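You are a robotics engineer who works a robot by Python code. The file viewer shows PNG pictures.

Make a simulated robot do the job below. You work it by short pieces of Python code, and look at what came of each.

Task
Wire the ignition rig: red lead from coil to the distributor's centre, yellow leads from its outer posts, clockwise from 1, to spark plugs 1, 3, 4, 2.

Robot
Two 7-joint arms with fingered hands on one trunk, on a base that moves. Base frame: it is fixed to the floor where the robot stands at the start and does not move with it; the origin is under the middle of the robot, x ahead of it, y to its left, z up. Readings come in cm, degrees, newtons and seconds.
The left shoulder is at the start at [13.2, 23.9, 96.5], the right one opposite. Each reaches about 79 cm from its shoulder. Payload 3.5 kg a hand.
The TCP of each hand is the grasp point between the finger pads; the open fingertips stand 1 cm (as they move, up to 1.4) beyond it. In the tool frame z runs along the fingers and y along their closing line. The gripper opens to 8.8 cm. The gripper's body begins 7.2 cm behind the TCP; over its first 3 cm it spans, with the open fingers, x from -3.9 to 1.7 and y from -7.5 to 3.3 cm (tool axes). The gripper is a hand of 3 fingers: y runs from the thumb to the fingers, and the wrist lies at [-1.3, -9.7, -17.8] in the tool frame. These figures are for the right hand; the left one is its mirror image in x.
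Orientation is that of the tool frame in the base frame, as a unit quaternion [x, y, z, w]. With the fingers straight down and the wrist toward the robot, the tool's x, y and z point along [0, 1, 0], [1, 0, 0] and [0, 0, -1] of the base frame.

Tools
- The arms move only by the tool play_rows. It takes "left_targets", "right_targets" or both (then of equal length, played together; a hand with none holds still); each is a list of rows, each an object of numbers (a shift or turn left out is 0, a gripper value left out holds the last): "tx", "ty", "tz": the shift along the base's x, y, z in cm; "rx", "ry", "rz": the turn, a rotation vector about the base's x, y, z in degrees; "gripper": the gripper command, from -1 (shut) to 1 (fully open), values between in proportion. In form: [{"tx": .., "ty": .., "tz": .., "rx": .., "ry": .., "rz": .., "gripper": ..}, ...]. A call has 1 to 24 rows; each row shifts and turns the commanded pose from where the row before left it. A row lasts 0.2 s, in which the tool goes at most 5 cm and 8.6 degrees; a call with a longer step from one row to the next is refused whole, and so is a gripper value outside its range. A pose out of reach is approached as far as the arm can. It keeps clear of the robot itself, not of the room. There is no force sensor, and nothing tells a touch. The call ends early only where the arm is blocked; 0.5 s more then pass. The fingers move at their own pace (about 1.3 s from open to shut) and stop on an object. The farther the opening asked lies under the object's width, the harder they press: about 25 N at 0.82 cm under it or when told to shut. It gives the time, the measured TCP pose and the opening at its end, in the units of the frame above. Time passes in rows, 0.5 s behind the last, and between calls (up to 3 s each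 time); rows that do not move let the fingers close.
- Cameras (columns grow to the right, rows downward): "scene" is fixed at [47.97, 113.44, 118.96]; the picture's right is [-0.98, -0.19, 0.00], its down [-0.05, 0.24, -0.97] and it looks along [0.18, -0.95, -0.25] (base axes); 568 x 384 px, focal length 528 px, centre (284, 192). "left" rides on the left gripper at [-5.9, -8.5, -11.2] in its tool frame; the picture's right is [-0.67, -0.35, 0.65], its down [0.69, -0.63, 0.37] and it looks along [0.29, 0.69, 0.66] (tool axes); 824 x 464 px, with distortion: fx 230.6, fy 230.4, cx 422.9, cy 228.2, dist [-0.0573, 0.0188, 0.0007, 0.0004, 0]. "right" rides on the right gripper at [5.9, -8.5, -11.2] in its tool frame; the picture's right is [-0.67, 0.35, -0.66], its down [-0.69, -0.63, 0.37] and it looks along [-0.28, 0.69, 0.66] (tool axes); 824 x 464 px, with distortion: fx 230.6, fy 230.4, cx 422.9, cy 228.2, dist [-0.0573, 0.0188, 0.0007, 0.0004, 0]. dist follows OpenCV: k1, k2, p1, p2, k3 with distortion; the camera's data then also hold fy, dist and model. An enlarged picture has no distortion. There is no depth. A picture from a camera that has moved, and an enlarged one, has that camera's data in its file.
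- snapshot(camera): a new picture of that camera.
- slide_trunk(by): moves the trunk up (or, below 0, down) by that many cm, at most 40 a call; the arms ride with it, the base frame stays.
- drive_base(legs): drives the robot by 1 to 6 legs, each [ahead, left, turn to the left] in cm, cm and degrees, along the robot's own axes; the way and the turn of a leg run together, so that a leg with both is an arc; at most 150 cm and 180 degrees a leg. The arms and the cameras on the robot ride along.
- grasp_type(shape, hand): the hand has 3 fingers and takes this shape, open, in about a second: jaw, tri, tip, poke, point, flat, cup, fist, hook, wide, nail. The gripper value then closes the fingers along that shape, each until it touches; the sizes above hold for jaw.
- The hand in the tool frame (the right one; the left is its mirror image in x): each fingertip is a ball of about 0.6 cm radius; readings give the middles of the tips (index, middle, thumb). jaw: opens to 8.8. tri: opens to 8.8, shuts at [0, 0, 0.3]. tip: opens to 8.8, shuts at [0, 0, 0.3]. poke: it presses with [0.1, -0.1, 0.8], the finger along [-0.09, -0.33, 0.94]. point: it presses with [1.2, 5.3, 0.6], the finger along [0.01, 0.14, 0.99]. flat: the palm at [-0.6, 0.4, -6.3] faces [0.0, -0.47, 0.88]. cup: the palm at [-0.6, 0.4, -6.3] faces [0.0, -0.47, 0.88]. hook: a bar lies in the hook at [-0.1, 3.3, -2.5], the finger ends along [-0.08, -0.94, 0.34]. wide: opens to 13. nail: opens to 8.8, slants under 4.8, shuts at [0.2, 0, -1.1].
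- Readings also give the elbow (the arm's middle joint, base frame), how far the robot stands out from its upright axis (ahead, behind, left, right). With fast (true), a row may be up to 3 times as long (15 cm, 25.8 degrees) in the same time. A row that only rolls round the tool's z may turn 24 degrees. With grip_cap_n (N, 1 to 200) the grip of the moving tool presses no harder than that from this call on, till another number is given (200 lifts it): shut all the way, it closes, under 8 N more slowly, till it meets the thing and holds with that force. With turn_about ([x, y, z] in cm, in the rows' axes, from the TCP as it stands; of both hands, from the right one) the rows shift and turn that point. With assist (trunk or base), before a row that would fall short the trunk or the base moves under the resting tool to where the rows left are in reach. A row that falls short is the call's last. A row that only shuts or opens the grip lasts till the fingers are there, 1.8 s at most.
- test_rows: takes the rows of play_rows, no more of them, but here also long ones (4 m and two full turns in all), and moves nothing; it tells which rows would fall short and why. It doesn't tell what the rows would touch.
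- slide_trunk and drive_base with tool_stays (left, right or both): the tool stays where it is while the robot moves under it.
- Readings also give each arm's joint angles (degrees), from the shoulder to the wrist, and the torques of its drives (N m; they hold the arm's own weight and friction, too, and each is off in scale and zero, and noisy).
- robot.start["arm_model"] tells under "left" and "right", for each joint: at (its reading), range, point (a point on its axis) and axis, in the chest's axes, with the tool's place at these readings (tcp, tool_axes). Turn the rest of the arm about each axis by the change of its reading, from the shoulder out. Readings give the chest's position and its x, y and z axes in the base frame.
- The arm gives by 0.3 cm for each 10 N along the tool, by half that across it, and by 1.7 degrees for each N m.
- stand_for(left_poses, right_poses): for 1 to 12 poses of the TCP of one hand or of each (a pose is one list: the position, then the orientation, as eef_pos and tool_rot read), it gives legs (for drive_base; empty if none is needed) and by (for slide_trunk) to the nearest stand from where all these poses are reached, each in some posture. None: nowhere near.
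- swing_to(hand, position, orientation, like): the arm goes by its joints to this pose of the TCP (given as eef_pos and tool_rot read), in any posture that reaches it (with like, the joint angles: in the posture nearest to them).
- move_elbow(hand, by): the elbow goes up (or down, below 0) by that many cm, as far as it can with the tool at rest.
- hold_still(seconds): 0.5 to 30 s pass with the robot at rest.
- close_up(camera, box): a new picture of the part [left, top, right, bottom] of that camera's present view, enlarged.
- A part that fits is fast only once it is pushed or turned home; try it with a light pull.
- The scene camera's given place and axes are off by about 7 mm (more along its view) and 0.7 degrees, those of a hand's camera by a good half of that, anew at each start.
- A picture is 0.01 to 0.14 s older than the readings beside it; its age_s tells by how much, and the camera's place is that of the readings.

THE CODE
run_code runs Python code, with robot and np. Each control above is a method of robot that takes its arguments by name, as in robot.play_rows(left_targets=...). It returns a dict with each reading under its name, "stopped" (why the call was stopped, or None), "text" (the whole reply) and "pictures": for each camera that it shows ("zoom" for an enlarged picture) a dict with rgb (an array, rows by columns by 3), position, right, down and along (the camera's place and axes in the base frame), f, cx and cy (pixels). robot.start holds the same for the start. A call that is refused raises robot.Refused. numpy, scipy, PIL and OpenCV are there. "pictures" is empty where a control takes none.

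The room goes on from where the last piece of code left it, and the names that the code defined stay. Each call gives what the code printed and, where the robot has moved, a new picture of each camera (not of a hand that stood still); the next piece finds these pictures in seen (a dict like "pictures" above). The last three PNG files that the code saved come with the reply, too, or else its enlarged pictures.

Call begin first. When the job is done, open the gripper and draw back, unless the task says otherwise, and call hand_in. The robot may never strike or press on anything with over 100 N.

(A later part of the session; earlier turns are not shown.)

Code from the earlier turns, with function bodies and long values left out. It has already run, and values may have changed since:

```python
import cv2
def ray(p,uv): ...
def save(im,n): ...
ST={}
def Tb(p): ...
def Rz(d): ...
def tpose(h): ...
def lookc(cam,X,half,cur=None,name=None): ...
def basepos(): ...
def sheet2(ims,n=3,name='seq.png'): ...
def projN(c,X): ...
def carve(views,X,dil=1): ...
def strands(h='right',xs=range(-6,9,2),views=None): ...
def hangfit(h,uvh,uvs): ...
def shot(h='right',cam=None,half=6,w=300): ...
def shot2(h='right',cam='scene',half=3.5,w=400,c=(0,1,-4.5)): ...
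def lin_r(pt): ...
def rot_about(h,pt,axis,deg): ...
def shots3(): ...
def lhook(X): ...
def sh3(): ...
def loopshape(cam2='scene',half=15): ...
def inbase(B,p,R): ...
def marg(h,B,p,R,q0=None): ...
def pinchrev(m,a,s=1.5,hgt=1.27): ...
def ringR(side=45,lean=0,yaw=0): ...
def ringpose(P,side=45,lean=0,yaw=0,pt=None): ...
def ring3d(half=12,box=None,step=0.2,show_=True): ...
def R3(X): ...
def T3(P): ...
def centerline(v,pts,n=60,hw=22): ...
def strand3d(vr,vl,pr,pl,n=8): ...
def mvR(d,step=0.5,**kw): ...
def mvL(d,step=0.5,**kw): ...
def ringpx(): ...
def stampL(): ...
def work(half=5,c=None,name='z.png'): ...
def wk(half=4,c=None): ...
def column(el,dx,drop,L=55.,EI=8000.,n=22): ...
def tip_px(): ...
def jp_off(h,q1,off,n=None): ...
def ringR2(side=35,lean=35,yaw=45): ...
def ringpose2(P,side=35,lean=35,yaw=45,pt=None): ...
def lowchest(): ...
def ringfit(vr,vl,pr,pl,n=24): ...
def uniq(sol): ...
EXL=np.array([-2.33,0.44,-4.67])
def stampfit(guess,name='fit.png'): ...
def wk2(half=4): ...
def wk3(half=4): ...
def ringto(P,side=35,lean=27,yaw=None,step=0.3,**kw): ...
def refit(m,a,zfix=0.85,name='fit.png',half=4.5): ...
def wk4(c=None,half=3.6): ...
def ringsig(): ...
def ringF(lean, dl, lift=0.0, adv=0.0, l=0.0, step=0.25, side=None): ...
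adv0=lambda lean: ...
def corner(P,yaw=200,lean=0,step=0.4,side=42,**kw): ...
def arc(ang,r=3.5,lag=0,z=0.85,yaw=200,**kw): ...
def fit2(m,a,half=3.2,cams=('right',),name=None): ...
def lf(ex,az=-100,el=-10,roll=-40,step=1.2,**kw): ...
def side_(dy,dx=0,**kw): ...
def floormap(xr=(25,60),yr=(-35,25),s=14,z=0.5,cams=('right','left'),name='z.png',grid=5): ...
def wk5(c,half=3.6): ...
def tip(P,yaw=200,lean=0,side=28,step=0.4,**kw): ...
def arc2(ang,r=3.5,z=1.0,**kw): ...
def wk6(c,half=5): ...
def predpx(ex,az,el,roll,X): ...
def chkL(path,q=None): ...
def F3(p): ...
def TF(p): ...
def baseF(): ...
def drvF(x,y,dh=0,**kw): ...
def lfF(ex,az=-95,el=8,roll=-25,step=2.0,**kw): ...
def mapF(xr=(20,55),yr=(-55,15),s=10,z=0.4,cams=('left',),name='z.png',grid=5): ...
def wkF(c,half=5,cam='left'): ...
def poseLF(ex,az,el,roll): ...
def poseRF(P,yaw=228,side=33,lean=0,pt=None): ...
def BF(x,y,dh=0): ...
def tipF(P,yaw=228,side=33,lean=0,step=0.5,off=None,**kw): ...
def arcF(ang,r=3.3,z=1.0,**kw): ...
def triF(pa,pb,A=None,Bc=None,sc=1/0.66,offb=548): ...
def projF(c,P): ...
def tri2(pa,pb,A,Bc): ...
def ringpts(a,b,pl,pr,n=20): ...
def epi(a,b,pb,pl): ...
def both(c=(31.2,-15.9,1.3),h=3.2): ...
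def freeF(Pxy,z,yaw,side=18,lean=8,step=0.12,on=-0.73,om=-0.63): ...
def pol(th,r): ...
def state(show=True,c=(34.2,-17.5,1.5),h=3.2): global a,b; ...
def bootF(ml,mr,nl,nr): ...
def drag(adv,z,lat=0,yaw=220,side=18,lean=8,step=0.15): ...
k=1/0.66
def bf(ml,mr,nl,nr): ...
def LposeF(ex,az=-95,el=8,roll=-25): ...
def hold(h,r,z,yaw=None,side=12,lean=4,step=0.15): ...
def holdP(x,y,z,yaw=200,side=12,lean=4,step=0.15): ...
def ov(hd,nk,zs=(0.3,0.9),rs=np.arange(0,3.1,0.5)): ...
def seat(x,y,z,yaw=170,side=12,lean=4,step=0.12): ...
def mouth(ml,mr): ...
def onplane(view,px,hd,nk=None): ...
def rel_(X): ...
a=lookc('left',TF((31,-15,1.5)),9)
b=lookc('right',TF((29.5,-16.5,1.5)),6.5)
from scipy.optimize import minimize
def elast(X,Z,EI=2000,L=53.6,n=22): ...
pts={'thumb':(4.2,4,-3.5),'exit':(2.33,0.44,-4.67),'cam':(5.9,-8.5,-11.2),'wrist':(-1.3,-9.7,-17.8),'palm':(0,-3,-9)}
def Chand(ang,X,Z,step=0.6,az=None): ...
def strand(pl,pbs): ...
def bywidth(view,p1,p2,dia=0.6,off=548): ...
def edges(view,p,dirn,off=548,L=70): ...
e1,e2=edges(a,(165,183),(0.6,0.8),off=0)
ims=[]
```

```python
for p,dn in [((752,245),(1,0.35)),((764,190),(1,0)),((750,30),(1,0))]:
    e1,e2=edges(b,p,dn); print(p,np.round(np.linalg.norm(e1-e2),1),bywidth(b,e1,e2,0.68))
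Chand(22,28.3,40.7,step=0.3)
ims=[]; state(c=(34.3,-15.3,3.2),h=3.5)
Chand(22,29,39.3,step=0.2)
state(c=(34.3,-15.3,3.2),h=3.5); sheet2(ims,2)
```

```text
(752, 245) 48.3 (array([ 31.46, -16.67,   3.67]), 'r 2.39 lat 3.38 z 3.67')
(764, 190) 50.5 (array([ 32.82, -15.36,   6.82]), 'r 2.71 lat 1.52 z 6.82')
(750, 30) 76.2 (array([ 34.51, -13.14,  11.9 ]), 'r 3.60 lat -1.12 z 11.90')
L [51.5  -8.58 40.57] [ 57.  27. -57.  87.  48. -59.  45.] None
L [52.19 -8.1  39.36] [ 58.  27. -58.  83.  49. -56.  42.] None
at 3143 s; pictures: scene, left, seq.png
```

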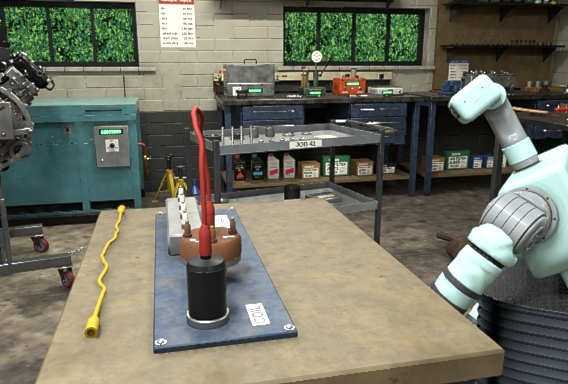

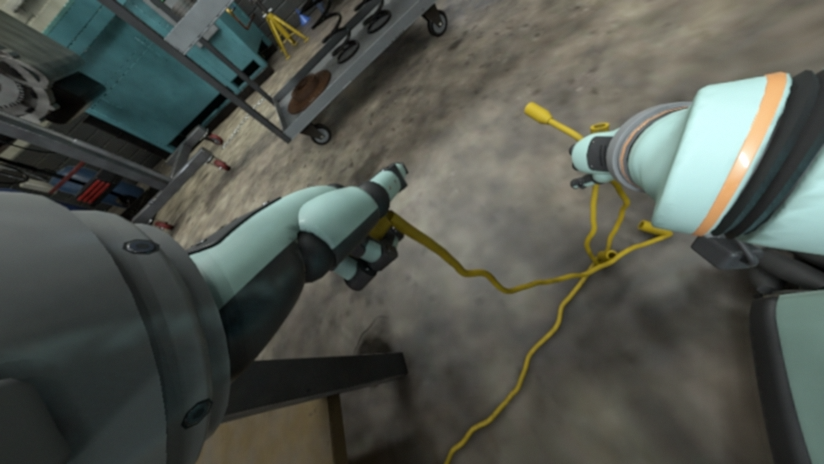

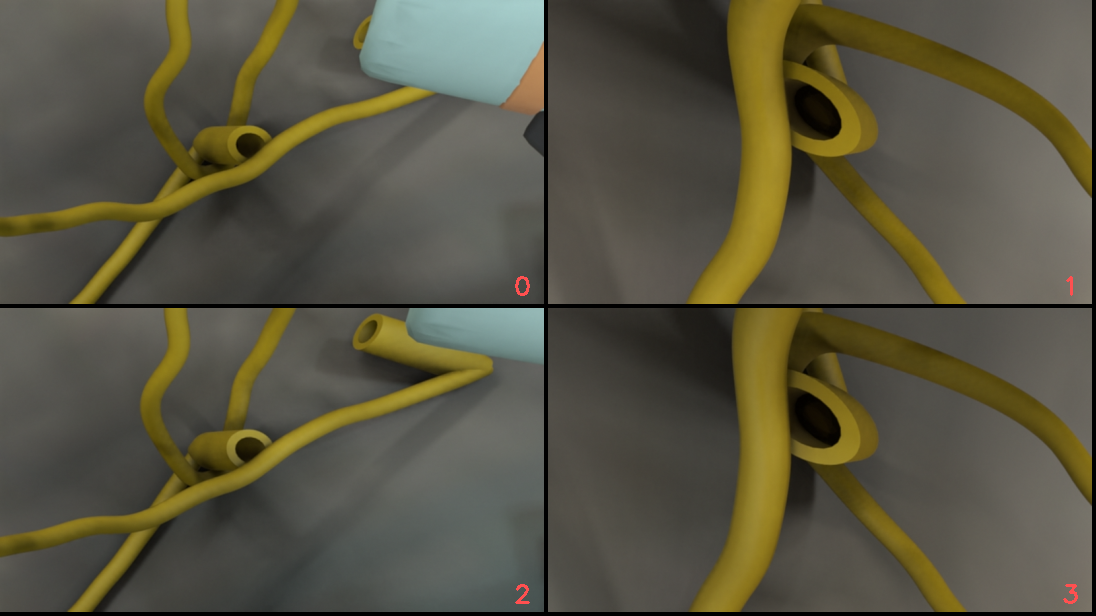

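```python
ims=[]
Chand(22,30,36.5,step=0.3)
state(c=(34.3,-15.3,2.8),h=3.5)
Chand(22,31,33,step=0.3)
state(c=(34.3,-15.3,2.8),h=3.5); sheet2(ims,2)
```

```text
L [53.19 -7.94 36.55] [ 58.  25. -58.  75.  48. -49.  36.] None
L [54.12 -7.46 33.05] [ 59.  22. -60.  64.  51. -41.  28.] None
at 3150 s; pictures: scene, left, seq.png
```

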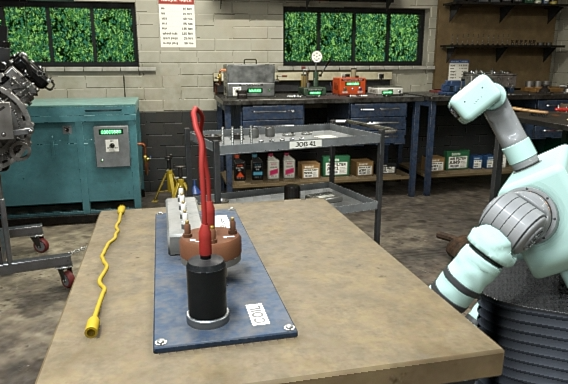

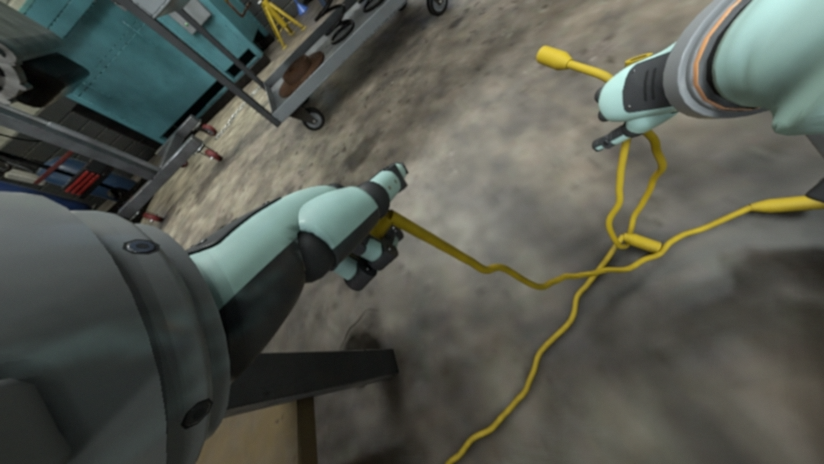

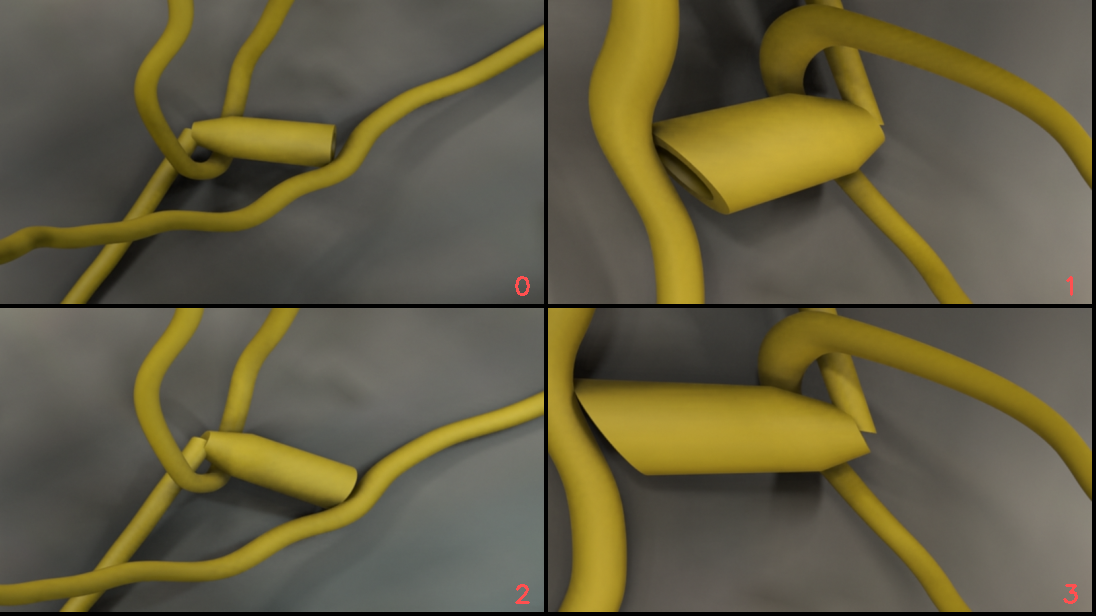

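```python
m_,n_=bf((346,486-308),(608,428-308),(207,441-308),(863,438-308))
pl=np.array([(200,440),(170,478),(140,515),(110,555),(70,605)])-[0,308]
for pb in [(866,425),(845,380),(820,318)]:
    X,e,q=epi(a,b,(np.array(pb)-[548,308])*k,pl*k); print(pb,np.round(X,2),e,np.round(q/k))
ims=[]; state(c=(34.8,-16.0,1.0),h=2.6); save(np.hstack([a['rgb'],b['rgb']]),'a.png')
```

```text
mouth (array([ 31.87, -14.42,   1.85]), array([0.04, 0.04])) neck (array([ 35.33, -16.48,   2.25]), array([0.09, 0.09])) len 4.05 tilt -5.7 head 149
(866, 425) [ 35.62 -16.33   2.61] [0.01 0.01] [200. 132.]
(845, 380) [ 36.15 -15.72   1.9 ] [0. 0.] [182. 155.]
(820, 318) [ 36.88 -14.89   1.3 ] [0. 0.] [160. 182.]
at 3151 s; pictures: a.png
```

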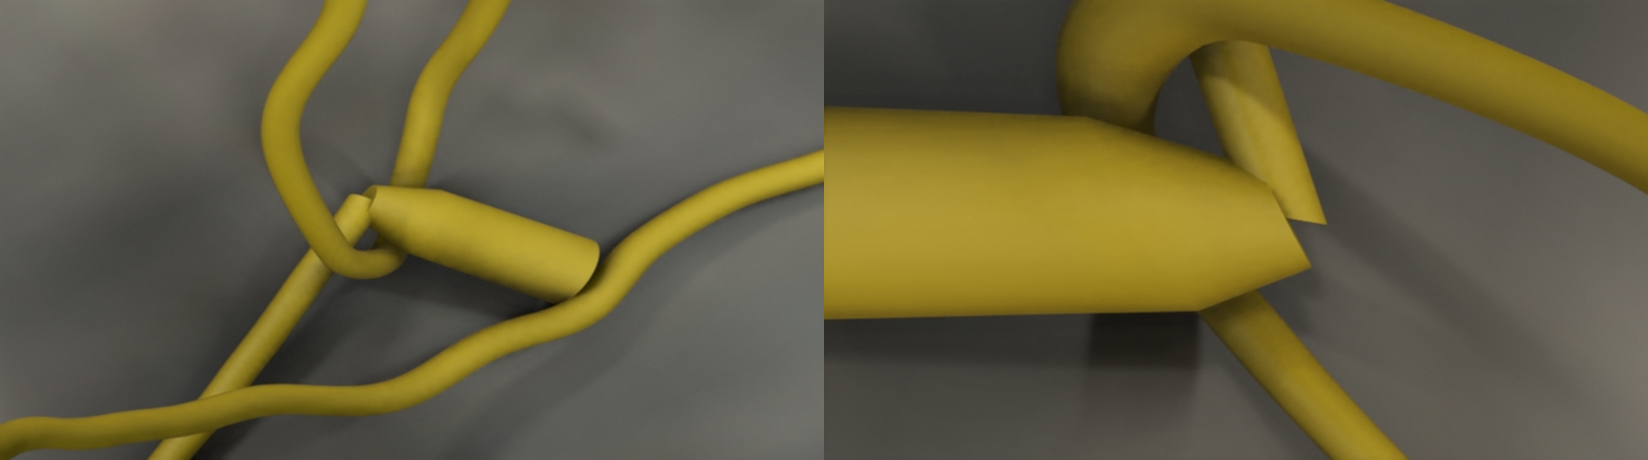

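```python
ims=[]
holdP(36.0,-16.9,0.9,yaw=160,step=0.12)
state(c=(34.8,-16.0,1.8),h=3.5)
holdP(37.2,-17.0,1.6,yaw=178,step=0.15)
state(c=(35.0,-16.0,2.0),h=3.5); sheet2(ims,2)
```

```text
[ 36.04 -16.93] 0.85 [ 38.   6. -41.  40. -19. -83.  77.] None
[ 36.96 -16.92] 1.69 [ 38.  12. -52.  48. -21. -76.  67.] None
at 3162 s; pictures: scene, right, seq.png
```

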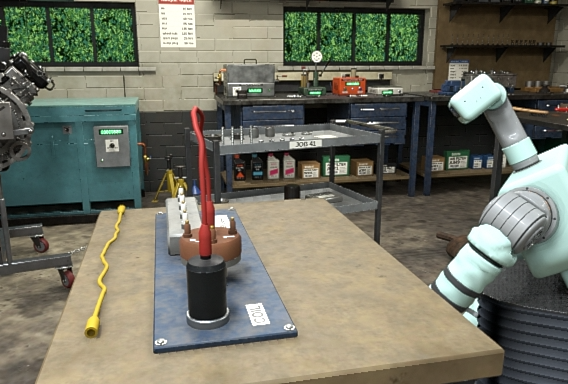

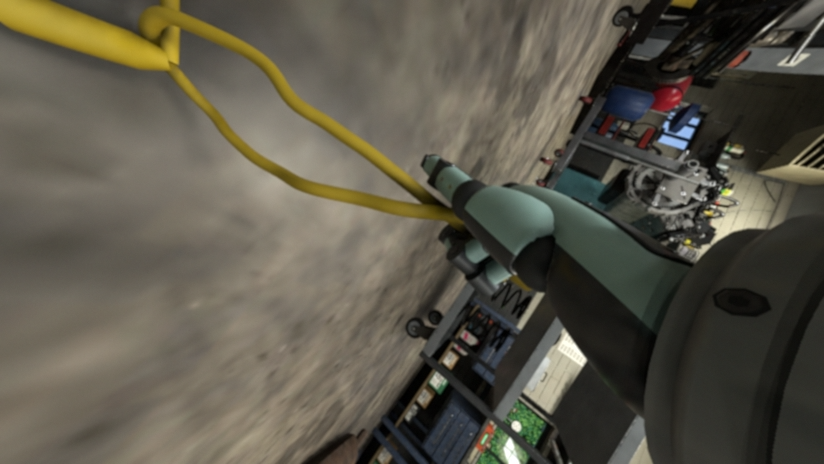

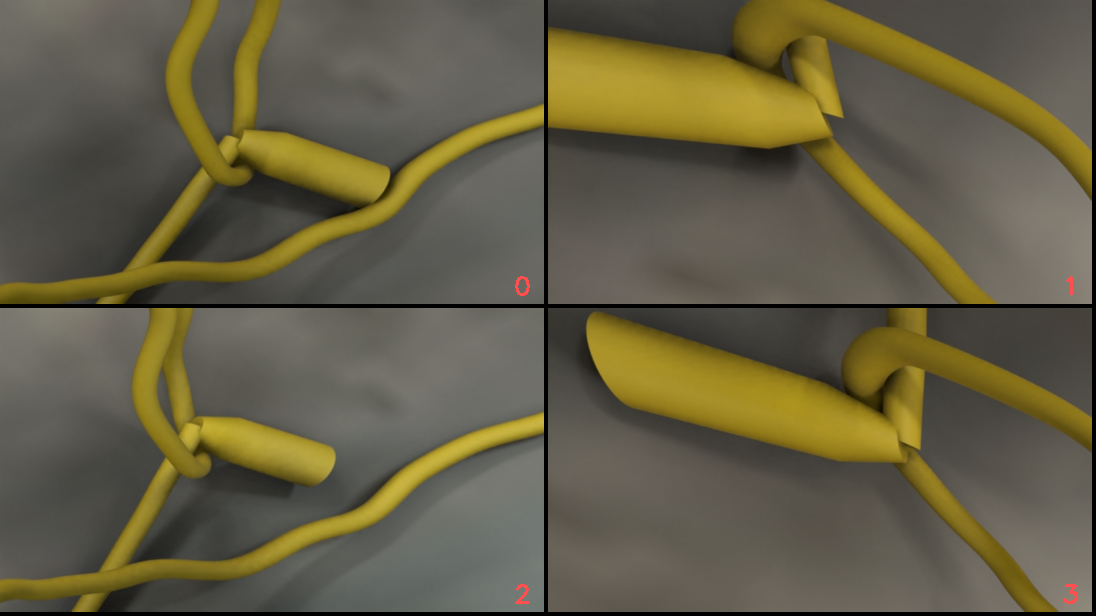

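```python
lfF((48,4,35),az=-125,el=12,roll=-32,step=1.2)
lfF((44,11,44),az=-112,el=12,roll=-32,step=1.2)
ims=[]; state(c=(35.0,-16.0,2.0),h=6)
lfF((45,15,64),az=-108,el=12,roll=-32,step=1.2)
state(c=(36.0,-15.0,2.0),h=5); sheet2(ims,2)
```

```text
L [47.98  4.06 35.  ] [ 30.  33. -47.  97.  24. -53.  58.] None
L [43.96 10.87 43.91] [ 11.  40. -37. 126.  19. -70.  74.] None
!! ['left hand out of reach, approached as far as the arm can: row 9 (row 9: joint 4 at its end (1 is at the shoulder); short by 1.1 cm and 0.0 degrees)']
STOPPED short
L [44.54 12.67 53.03] [  1.  27. -18. 144.  35. -91.  60.] None
at 3171 s; pictures: scene, left, seq.png
```

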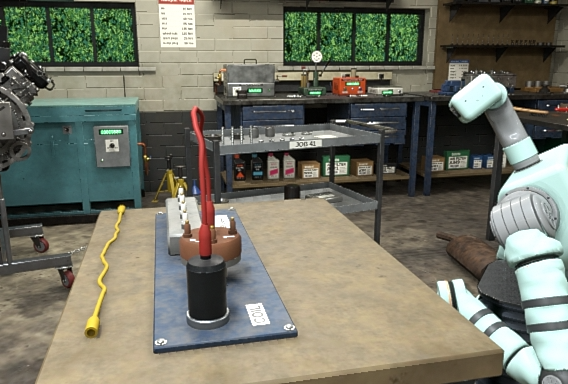

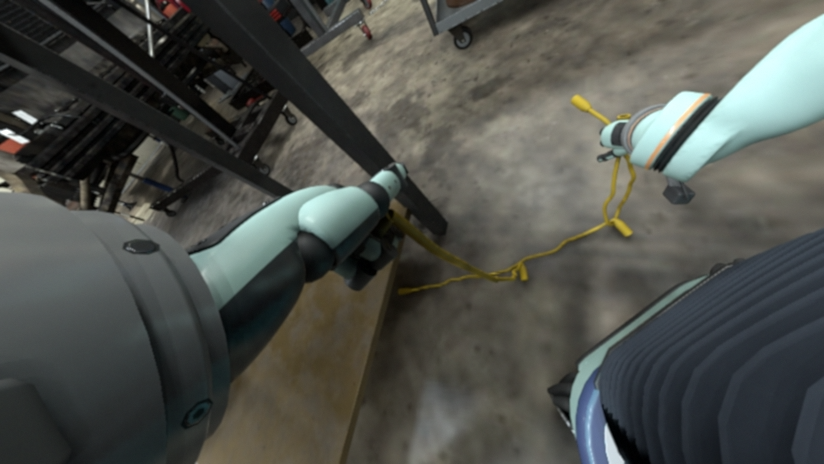

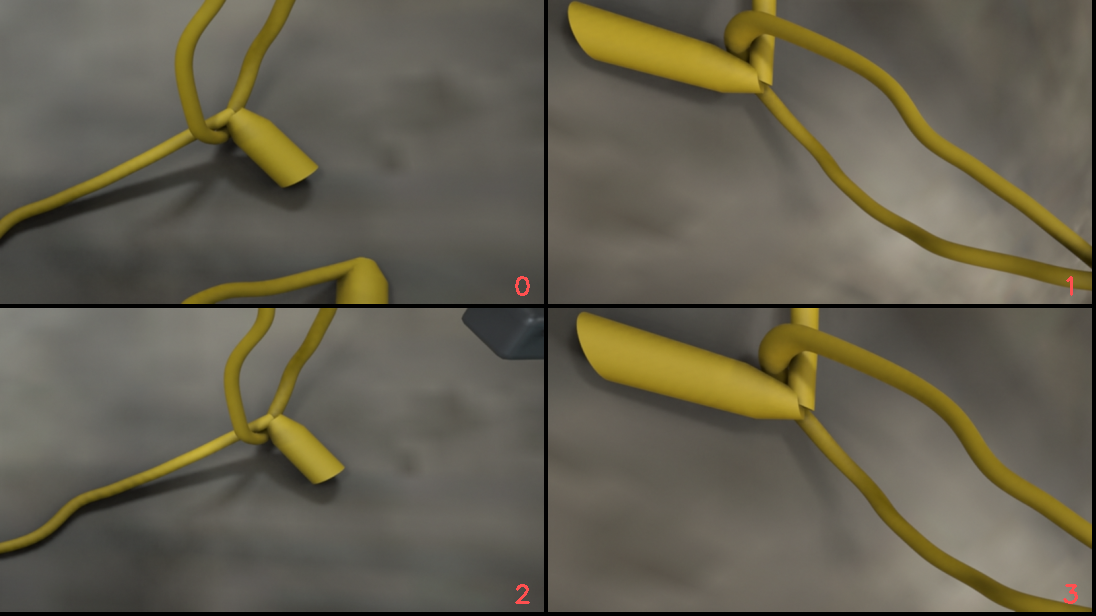

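```python
drvF(5,13,5,tool_stays='right')
p,R=tpose('left'); ex=F3(p+R@EXL); print('L exit',ex,'table',p+R@EXL)
qL=ST['left_joint angles']
for rel in [(36,36,62),(32,44,62),(40,30,62)]:
    c,s=np.cos(np.radians(5)),np.sin(np.radians(5)); X=(5+c*rel[0]-s*rel[1],13+s*rel[0]+c*rel[1],rel[2])
    for az in (-90,-70):
        for roll in (-32,-10):
            pp,RR=LposeF(X,az,12,roll); print(rel,az,roll,np.round(pp),np.round(pp+RR@np.array([1.3,-9.7,-17.8])),marg('left',BF(5,13,5),pp,RR,qL))
ims=[]; state(c=(37.0,-15.0,2.0),h=5); sheet2(ims,2)
```

```text
base [ -7.   -6.5 -20.1] None
baseF (array([ 5.4, 13. ]), 5.4)
L exit [40.26 30.69 52.97] table [32.09 -5.51 52.97]
(36, 36, 62) -90 -32 [38. 17. 57.] [35. 24. 76.] ([-23, 50, 36, 138, 90, -74, 31], np.float64(0.0), 6)
(36, 36, 62) -90 -10 [37. 17. 58.] [40. 22. 77.] ([-24, 73, 34, 132, 106, -83, 43], np.float64(0.0), 12)
(36, 36, 62) -70 -32 [38. 16. 57.] [32. 22. 76.] ([-23, 44, 34, 143, 74, -77, 56], np.float64(1.5), 1)
(36, 36, 62) -70 -10 [36. 17. 58.] [38. 22. 77.] ([-26, 68, 36, 137, 100, -83, 64], np.float64(0.0), 7)
(32, 44, 62) -90 -32 [38. 25. 57.] [34. 33. 76.] ([-24, 40, 49, 127, 106, -83, 10], np.float64(0.0), 17)
(32, 44, 62) -90 -10 [36. 26. 58.] [39. 31. 77.] ([-29, 61, 44, 123, 114, -93, 26], np.float64(0.0), 21)
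(32, 44, 62) -70 -32 [37. 25. 57.] [31. 31. 76.] ([-25, 32, 49, 134, 92, -82, 31], np.float64(0.0), 10)
(32, 44, 62) -70 -10 [35. 25. 58.] [37. 31. 77.] ([-30, 55, 46, 127, 109, -92, 44], np.float64(0.0), 17)
(40, 30, 62) -90 -32 [40. 10. 57.] [36. 17. 76.] ([-16, 69, 22, 142, 74, -64, 55], np.float64(0.0), 2)
(40, 30, 62) -90 -10 [39. 10. 58.] [42. 15. 77.] ([-12, 94, 18, 134, 101, -67, 56], np.float64(0.0), 10)
(40, 30, 62) -70 -32 [40.  9. 57.] [33. 15. 76.] ([-14, 64, 18, 143, 61, -77, 85], np.float64(4.2), 1)
(40, 30, 62) -70 -10 [38. 10. 58.] [39. 15. 77.] ([-16, 90, 21, 139, 92, -68, 81], np.float64(0.0), 5)
at 3176 s; pictures: scene, left, seq.png
```

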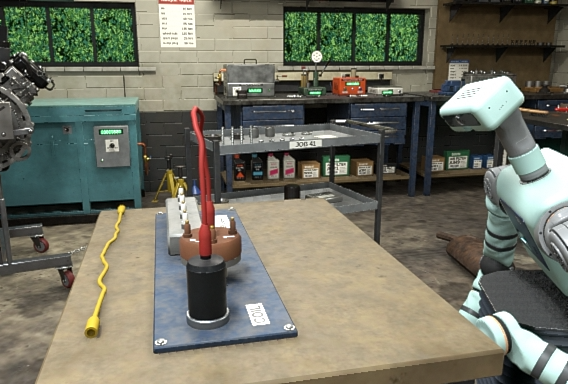

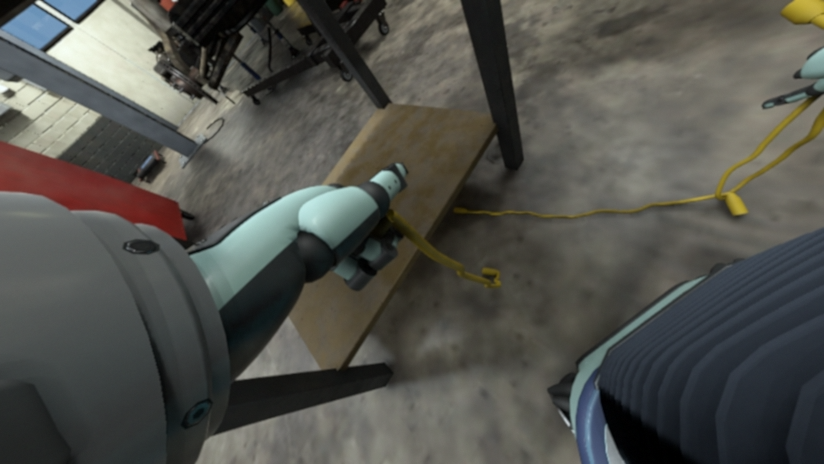

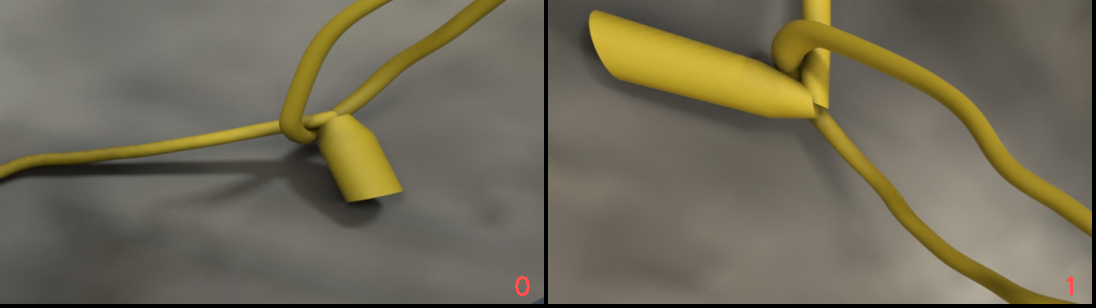

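```python
NA=np.array([36.9,-17.0]); ta=np.array([np.cos(np.radians(50)),np.sin(np.radians(50))]); na=np.array([-ta[1],ta[0]])
def lead(t,z,yaw=236,side=12,lean=10,lat=0,step=0.4):
    Q=NA+t*ta+lat*na; om=-1.04+0.068*(side-12); freeF(Q,z,yaw,side,lean,step,0,om)
for yaw,lean,t in [(236,25,4),(236,35,8),(236,35,16)]:
    print(marg('right',BF(5.4,13,5.4),*poseRF((NA[0]+t*ta[0],NA[1]+t*ta[1],1.2),yaw,12,lean),ST['right_joint angles']), np.round(F3(poseRF((NA[0]+t*ta[0],NA[1]+t*ta[1],1.2),yaw,12,lean)[0]),1))
ims=[]
lead(0.8,1.6,yaw=205,lean=8,step=0.3)
lead(1.8,1.4,yaw=232,lean=12,step=0.3)
state(c=(37.5,-16.0,2.0),h=5)
lead(3,1.2,yaw=236,lean=24,step=0.3)
state(c=(38.5,-15.0,2.0),h=5); sheet2(ims,2)
```

```text
([38, 18, -57, 44, -28, -52, 30], np.float64(0.0), 41) [ 51.2 -10.2  17. ]
([48, 9, -56, 30, -16, -53, 16], np.float64(3.2), 28) [55.2 -5.  15.1]
([57, 7, -65, 30, -3, -57, 15], np.float64(6.5), 28) [60.3  1.2 15.1]
[ 37.35 -16.42] 1.38 [ 25.  32. -52.  62. -25. -65.  65.] None
[ 38.16 -15.6 ] 1.59 [ 32.  35. -66.  62. -34. -55.  56.] None
[ 38.76 -14.71] 1.03 [ 40.  23. -67.  48. -22. -55.  38.] None
at 3190 s; pictures: scene, right, seq.png
```

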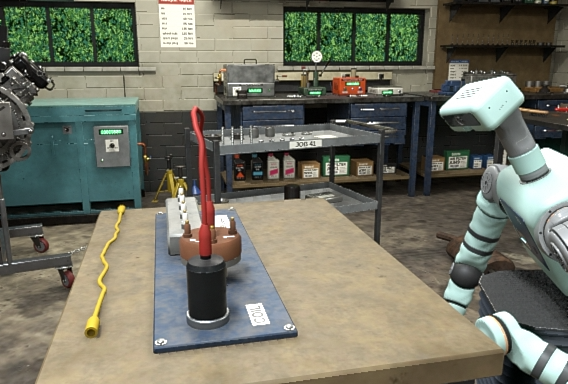

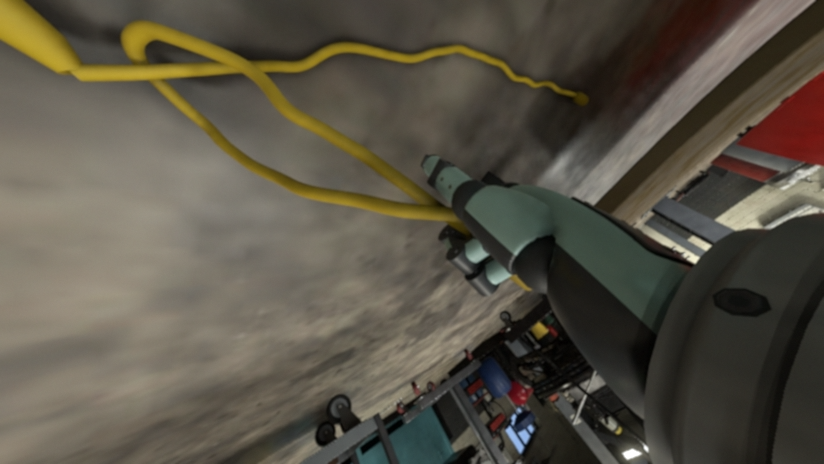

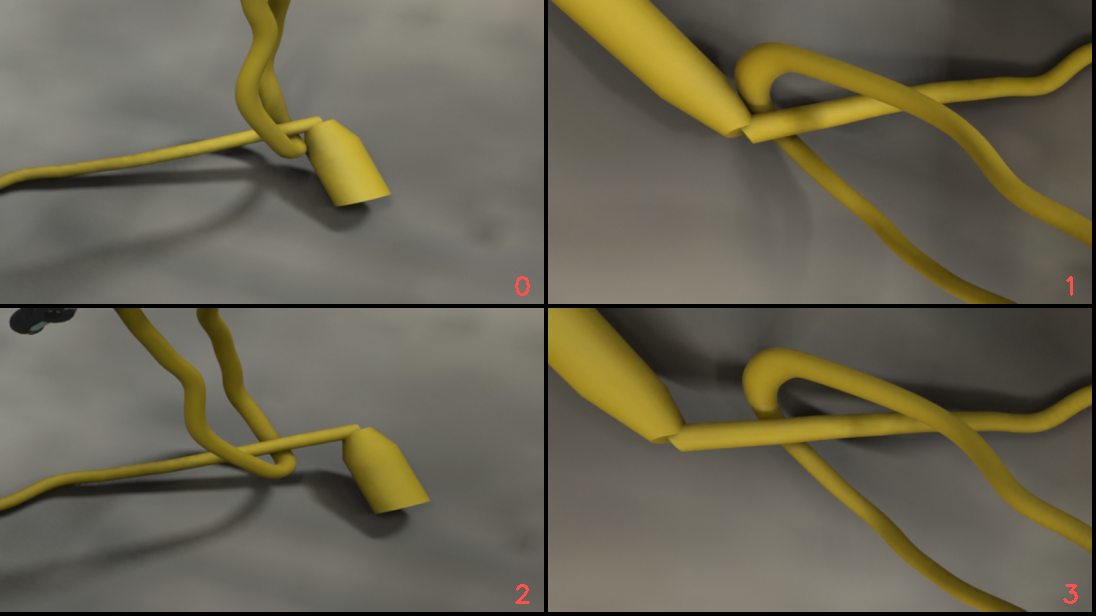

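```python
ims=[]
lead(7,1.3,yaw=236,lean=20,step=0.3)
state(c=(40.5,-12.5,2.0),h=7)
drvF(7,15,18,tool_stays='right')
for t,lean in [(12,20),(16,20)]:
    print(marg('right',BF(7,15,18),*poseRF((NA[0]+t*ta[0],NA[1]+t*ta[1],1.4),240,12,lean),ST['right_joint angles']))
lead(11,1.4,yaw=240,lean=20,lat=0.5,step=0.3)
state(c=(42,-11,2.0),h=8); sheet2(ims,2)
```

```text
[ 41.26 -11.64] 1.43 [ 41.  23. -66.  49. -23. -54.  38.] None
base [-5.  -5.5 -7.3] None
baseF (array([ 6.74, 14.74]), 18.2)
([29, 27, -53, 55, -30, -54, 39], np.float64(0.0), 50)
([35, 24, -53, 51, -27, -53, 37], np.float64(0.0), 47)
[43.44 -8.34] 1.37 [ 33.  30. -62.  56. -24. -57.  45.] None
at 3199 s; pictures: scene, right, left, seq.png
```

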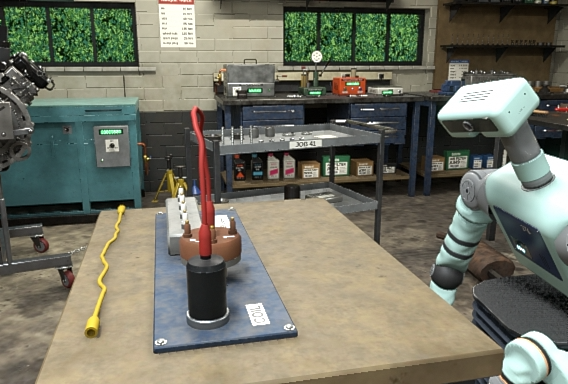

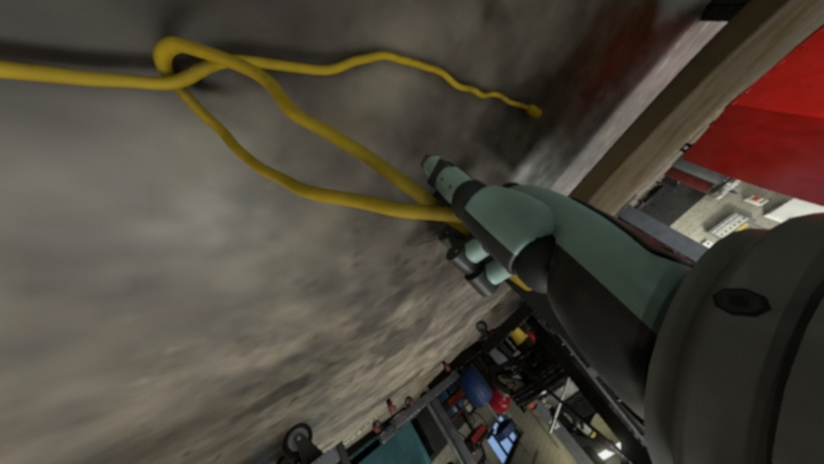

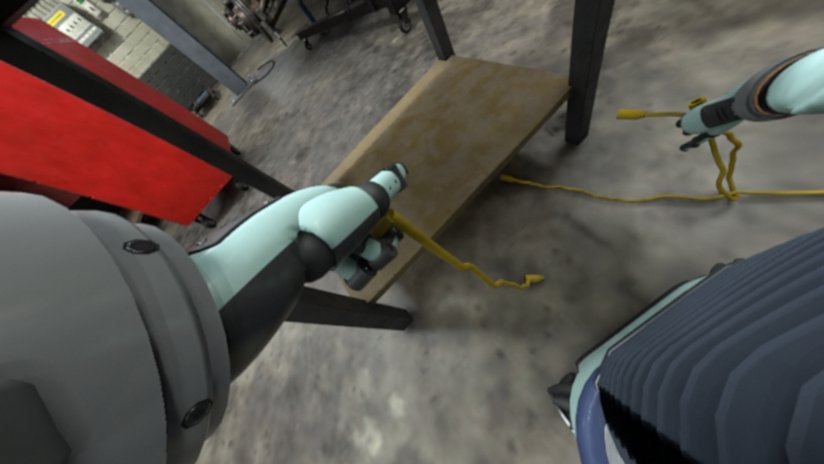

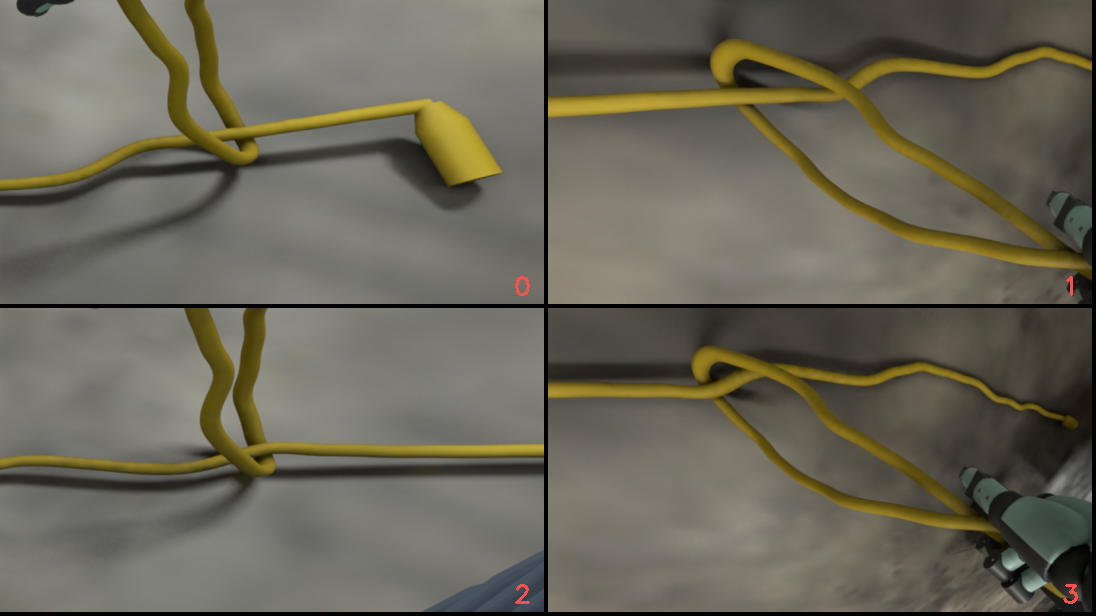

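```python
ims=[]
lead(16,1.4,yaw=242,lean=18,lat=1.3,step=0.3)
state(c=(46,-4.5,2.0),h=9)
drvF(9,19,27,tool_stays='right')
for t,lean in [(22,16),(25,16)]:
    pp,RR=poseRF((NA[0]+t*ta[0],NA[1]+t*ta[1],1.4),244,12,lean); print(np.round(pp),marg('right',BF(9,19,27),pp,RR,ST['right_joint angles']))
lead(22,1.4,yaw=244,lean=16,lat=1.5,step=0.3)
state(c=(49,0,2.0),h=10); sheet2(ims,2)
```

```text
[46.14 -5.36] 0.85 [ 36.  27. -63.  52. -28. -56.  46.] None
base [-0.8 -2.6  1.1] None
baseF (array([ 9.32, 19.13]), 26.6)
[ 39. -40.  19.] ([26, 32, -50, 58, -33, -52, 46], np.float64(0.0), 55)
[ 42. -38.  19.] ([30, 30, -50, 56, -30, -51, 44], np.float64(0.0), 53)
[49.84  0.69] 1.69 [ 29.  34. -58.  60. -26. -56.  51.] None
at 3211 s; pictures: scene, right, left, seq.png
```

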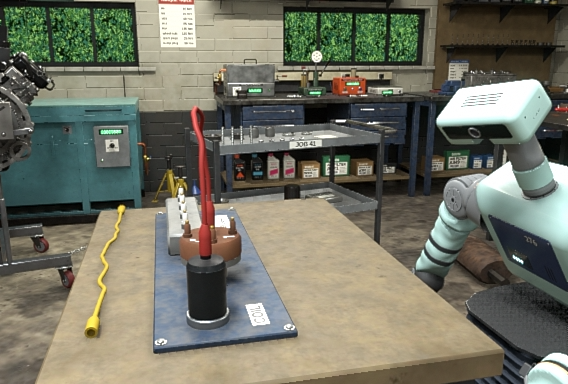

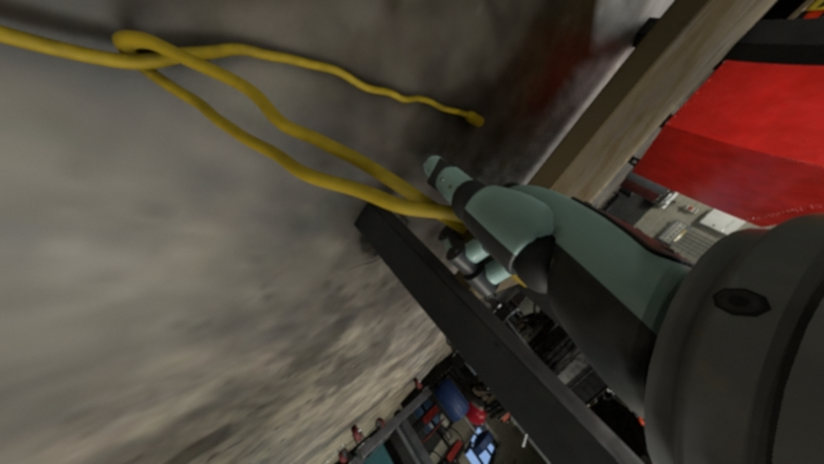

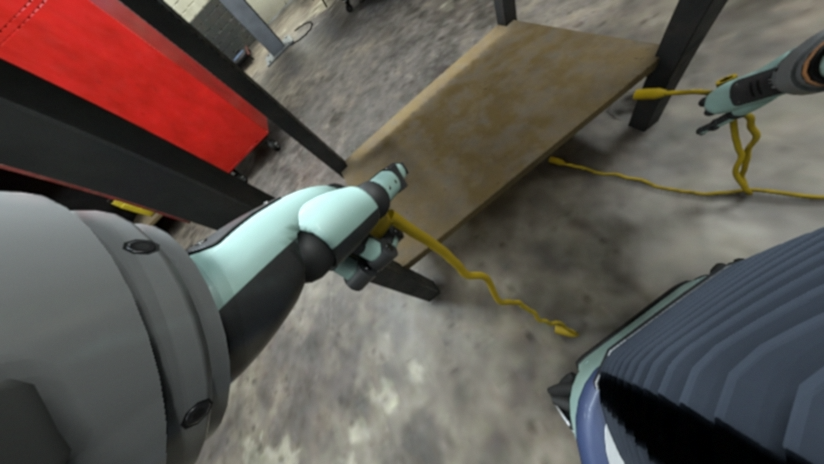

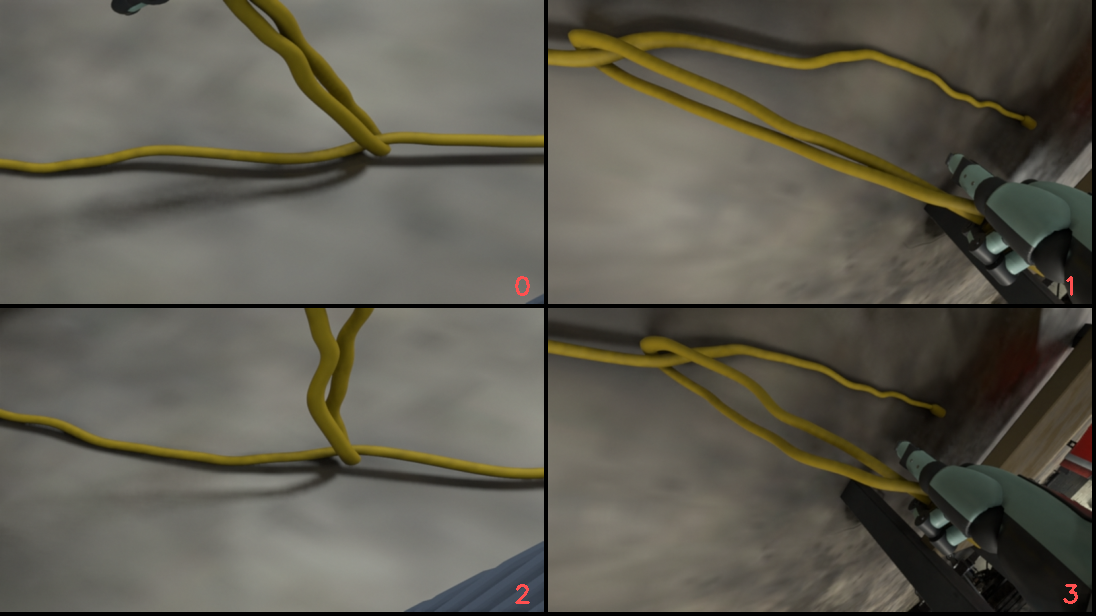

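```python
ims=[]
lead(26,1.5,yaw=244,lean=12,lat=2.4,step=0.3)
lead(29.5,1.6,yaw=244,lean=10,lat=2.8,step=0.3)
p,R=tpose('right'); print('R tcp table',p)
state(c=(52,5,2.0),h=12); sheet2(ims,2)
mapF(xr=(28,76),yr=(-24,30),s=13,z=1.0,cams=('left',),name='z.png',grid=5)
```

```text
[51.85  3.37] 0.93 [ 31.  32. -59.  57. -32. -55.  56.] None
!! ['stopped in row 7 (right hand): the arm was blocked; the commanded pose is now the measured one']
STOPPED stopped in row 7 (right hand): the arm was blocked; the commanded pose is now the measured one
[52.87  3.97] 0.7 [ 32.  31. -59.  55. -35. -56.  57.] stopped in row 7 (right hand): the arm was blocked; the commanded pose is now the measured one
R tcp table [ 41.41 -37.01  18.64]
at 3215 s; pictures: scene, right, seq.png, z.png
```

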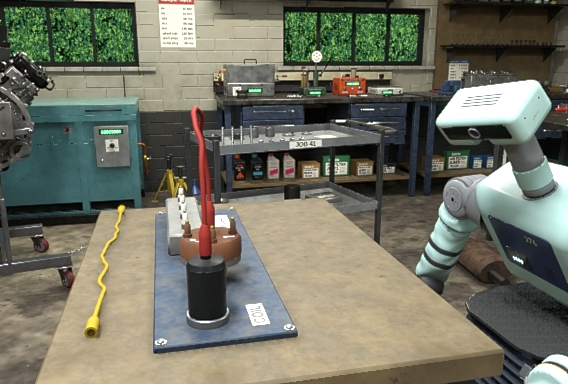

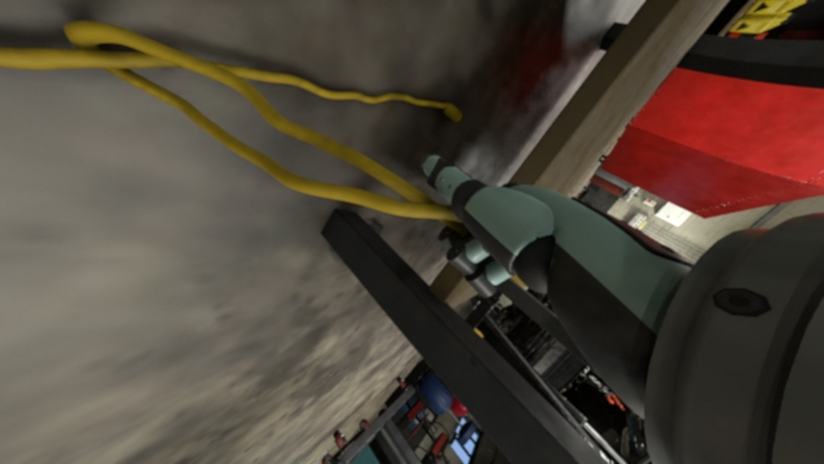

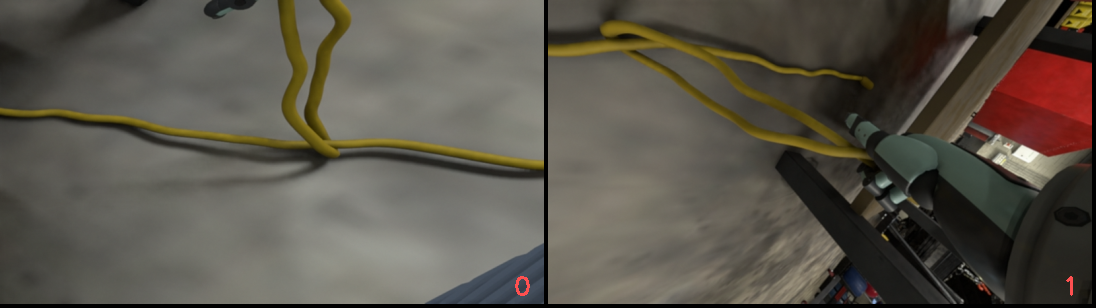

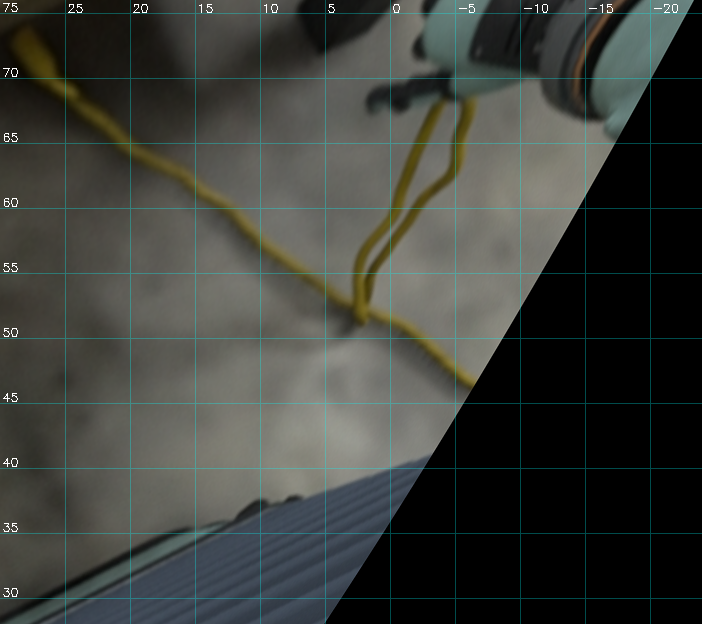

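```python
p,R=tpose('right')
print('torques',ST['right_joint torques'],'elbow table',Tb(np.array(ST['right_elbow'])),'base',basepos())
for n,v in pts.items(): print(n,np.round(p+R@np.array(v),1))
a=lookc('left',p+np.array([0,0,-3]),24); save(a['rgb'],'a.png')
l=robot.snapshot(camera='left')['pictures']['left']; save(l['rgb'],'b.png')
```

```text
torques [2.6, 3.98, 0.92, 2.28, -0.48, -0.3, 0.13] elbow table [ 20.19 -38.15  58.5 ] base (np.float64(-0.8003088444172812), np.float64(-2.618015613694364), 1.1999999999999993)
thumb [ 40.4 -31.1  15.5]
exit [ 38.7 -32.6  19. ]
cam [ 28.  -31.7  23.6]
wrist [ 29.5 -28.5  32.8]
palm [ 36.3 -31.5  24.4]
at 3215 s; pictures: a.png, b.png
```

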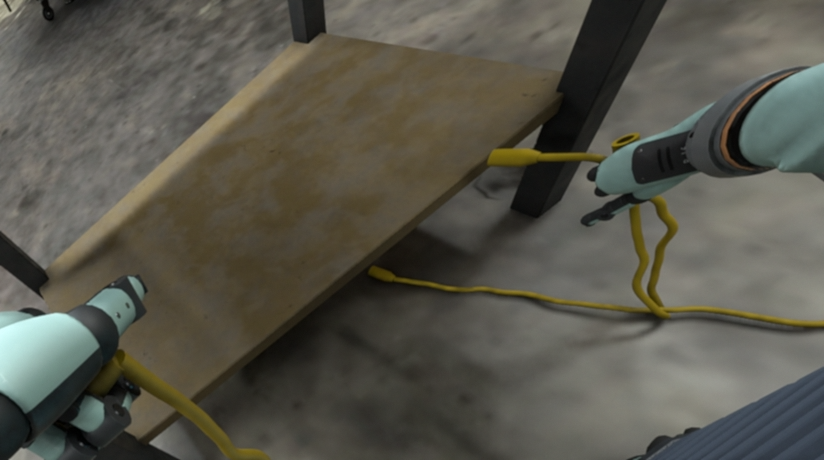

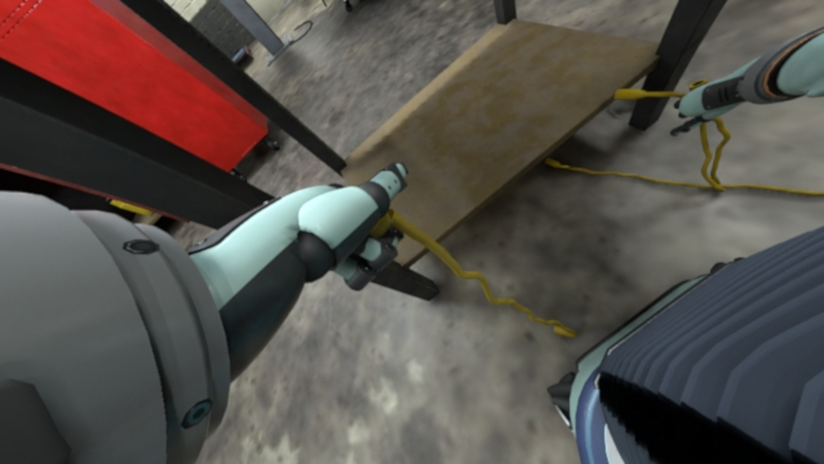

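```python
ims=[]
holdP(54.0,2.3,5,yaw=248,lean=8,step=0.5)
holdP(54.0,1.5,12,yaw=248,lean=4,step=0.7)
state(c=(52,3,8),h=26); sheet2(ims,2)
```

```text
[53.77  2.24] 4.95 [ 25.  45. -56.  74. -33. -53.  55.] None
[54.07  1.53] 12.13 [ 17.  57. -52.  95. -29. -59.  54.] None
at 3222 s; pictures: scene, right, seq.png
```

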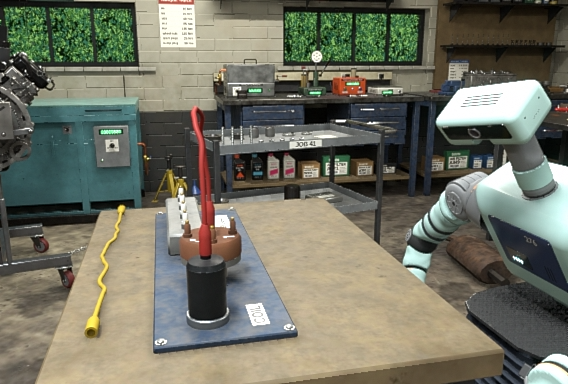

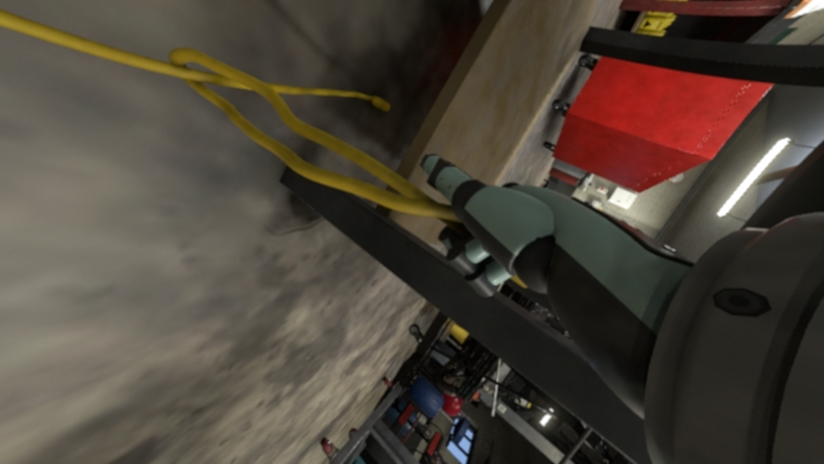

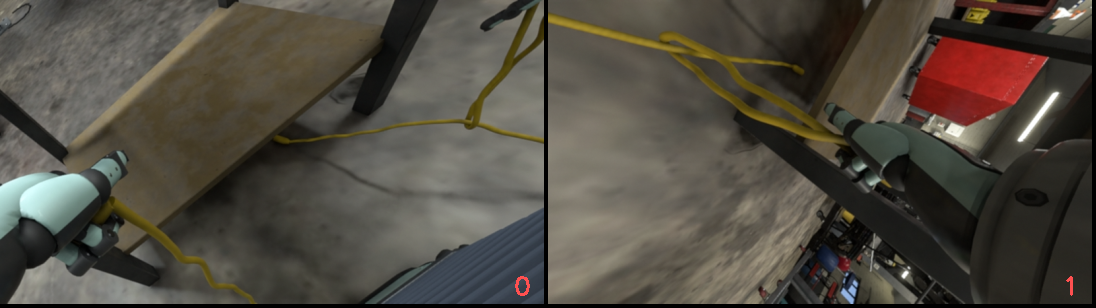

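```python
def hang(l1,l2,EI,Wb=8):
    n=22; l=(l1+l2)/n; i0=int(round(l1/l)); ls=np.r_[np.full(i0,l1/i0),np.full(n-i0,l2/(n-i0))]
    def pos(t):
        x=np.r_[0,np.cumsum(ls*np.cos(t))]; z=np.r_[0,np.cumsum(ls*np.sin(t))]; return x-x[i0],z-z[i0]
    def E(t):
        x,z=pos(t); return (0.5*EI/l*np.sum(np.diff(t)**2)+np.sum(ls*(z[1:]+z[:-1])/2)+Wb*(z[0]+z[-1]))/100
    r=minimize(E,np.linspace(1,-1,n)); x,z=pos(r.x); return np.degrees((r.x[i0-1]+r.x[i0])/2).round(1),np.round([x[0],z[0],x[-1],z[-1]],1)
for EI in (2000,4000,8000): print(EI,hang(25.3,29.8,EI),hang(27.5,27.5,EI))
l=lookc('left',TF((47,-4,6)),30); save(l['rgb'],'a.png')
```

```text
2000 (np.float64(-5.1), array([-14.6, -18.8,  12.2, -25.4])) (np.float64(-0.0), array([-13.4, -22.1,  13.4, -22.1]))
4000 (np.float64(-8.4), array([-20.3, -13.4,  17.2, -22.9])) (np.float64(-0.0), array([-19. , -18.4,  19. , -18.4]))
8000 (np.float64(-15.9), array([-24.5,  -4.3,  21. , -20.4])) (np.float64(-0.0), array([-23.8, -12.8,  23.8, -12.8]))
at 3222 s; pictures: a.png
```

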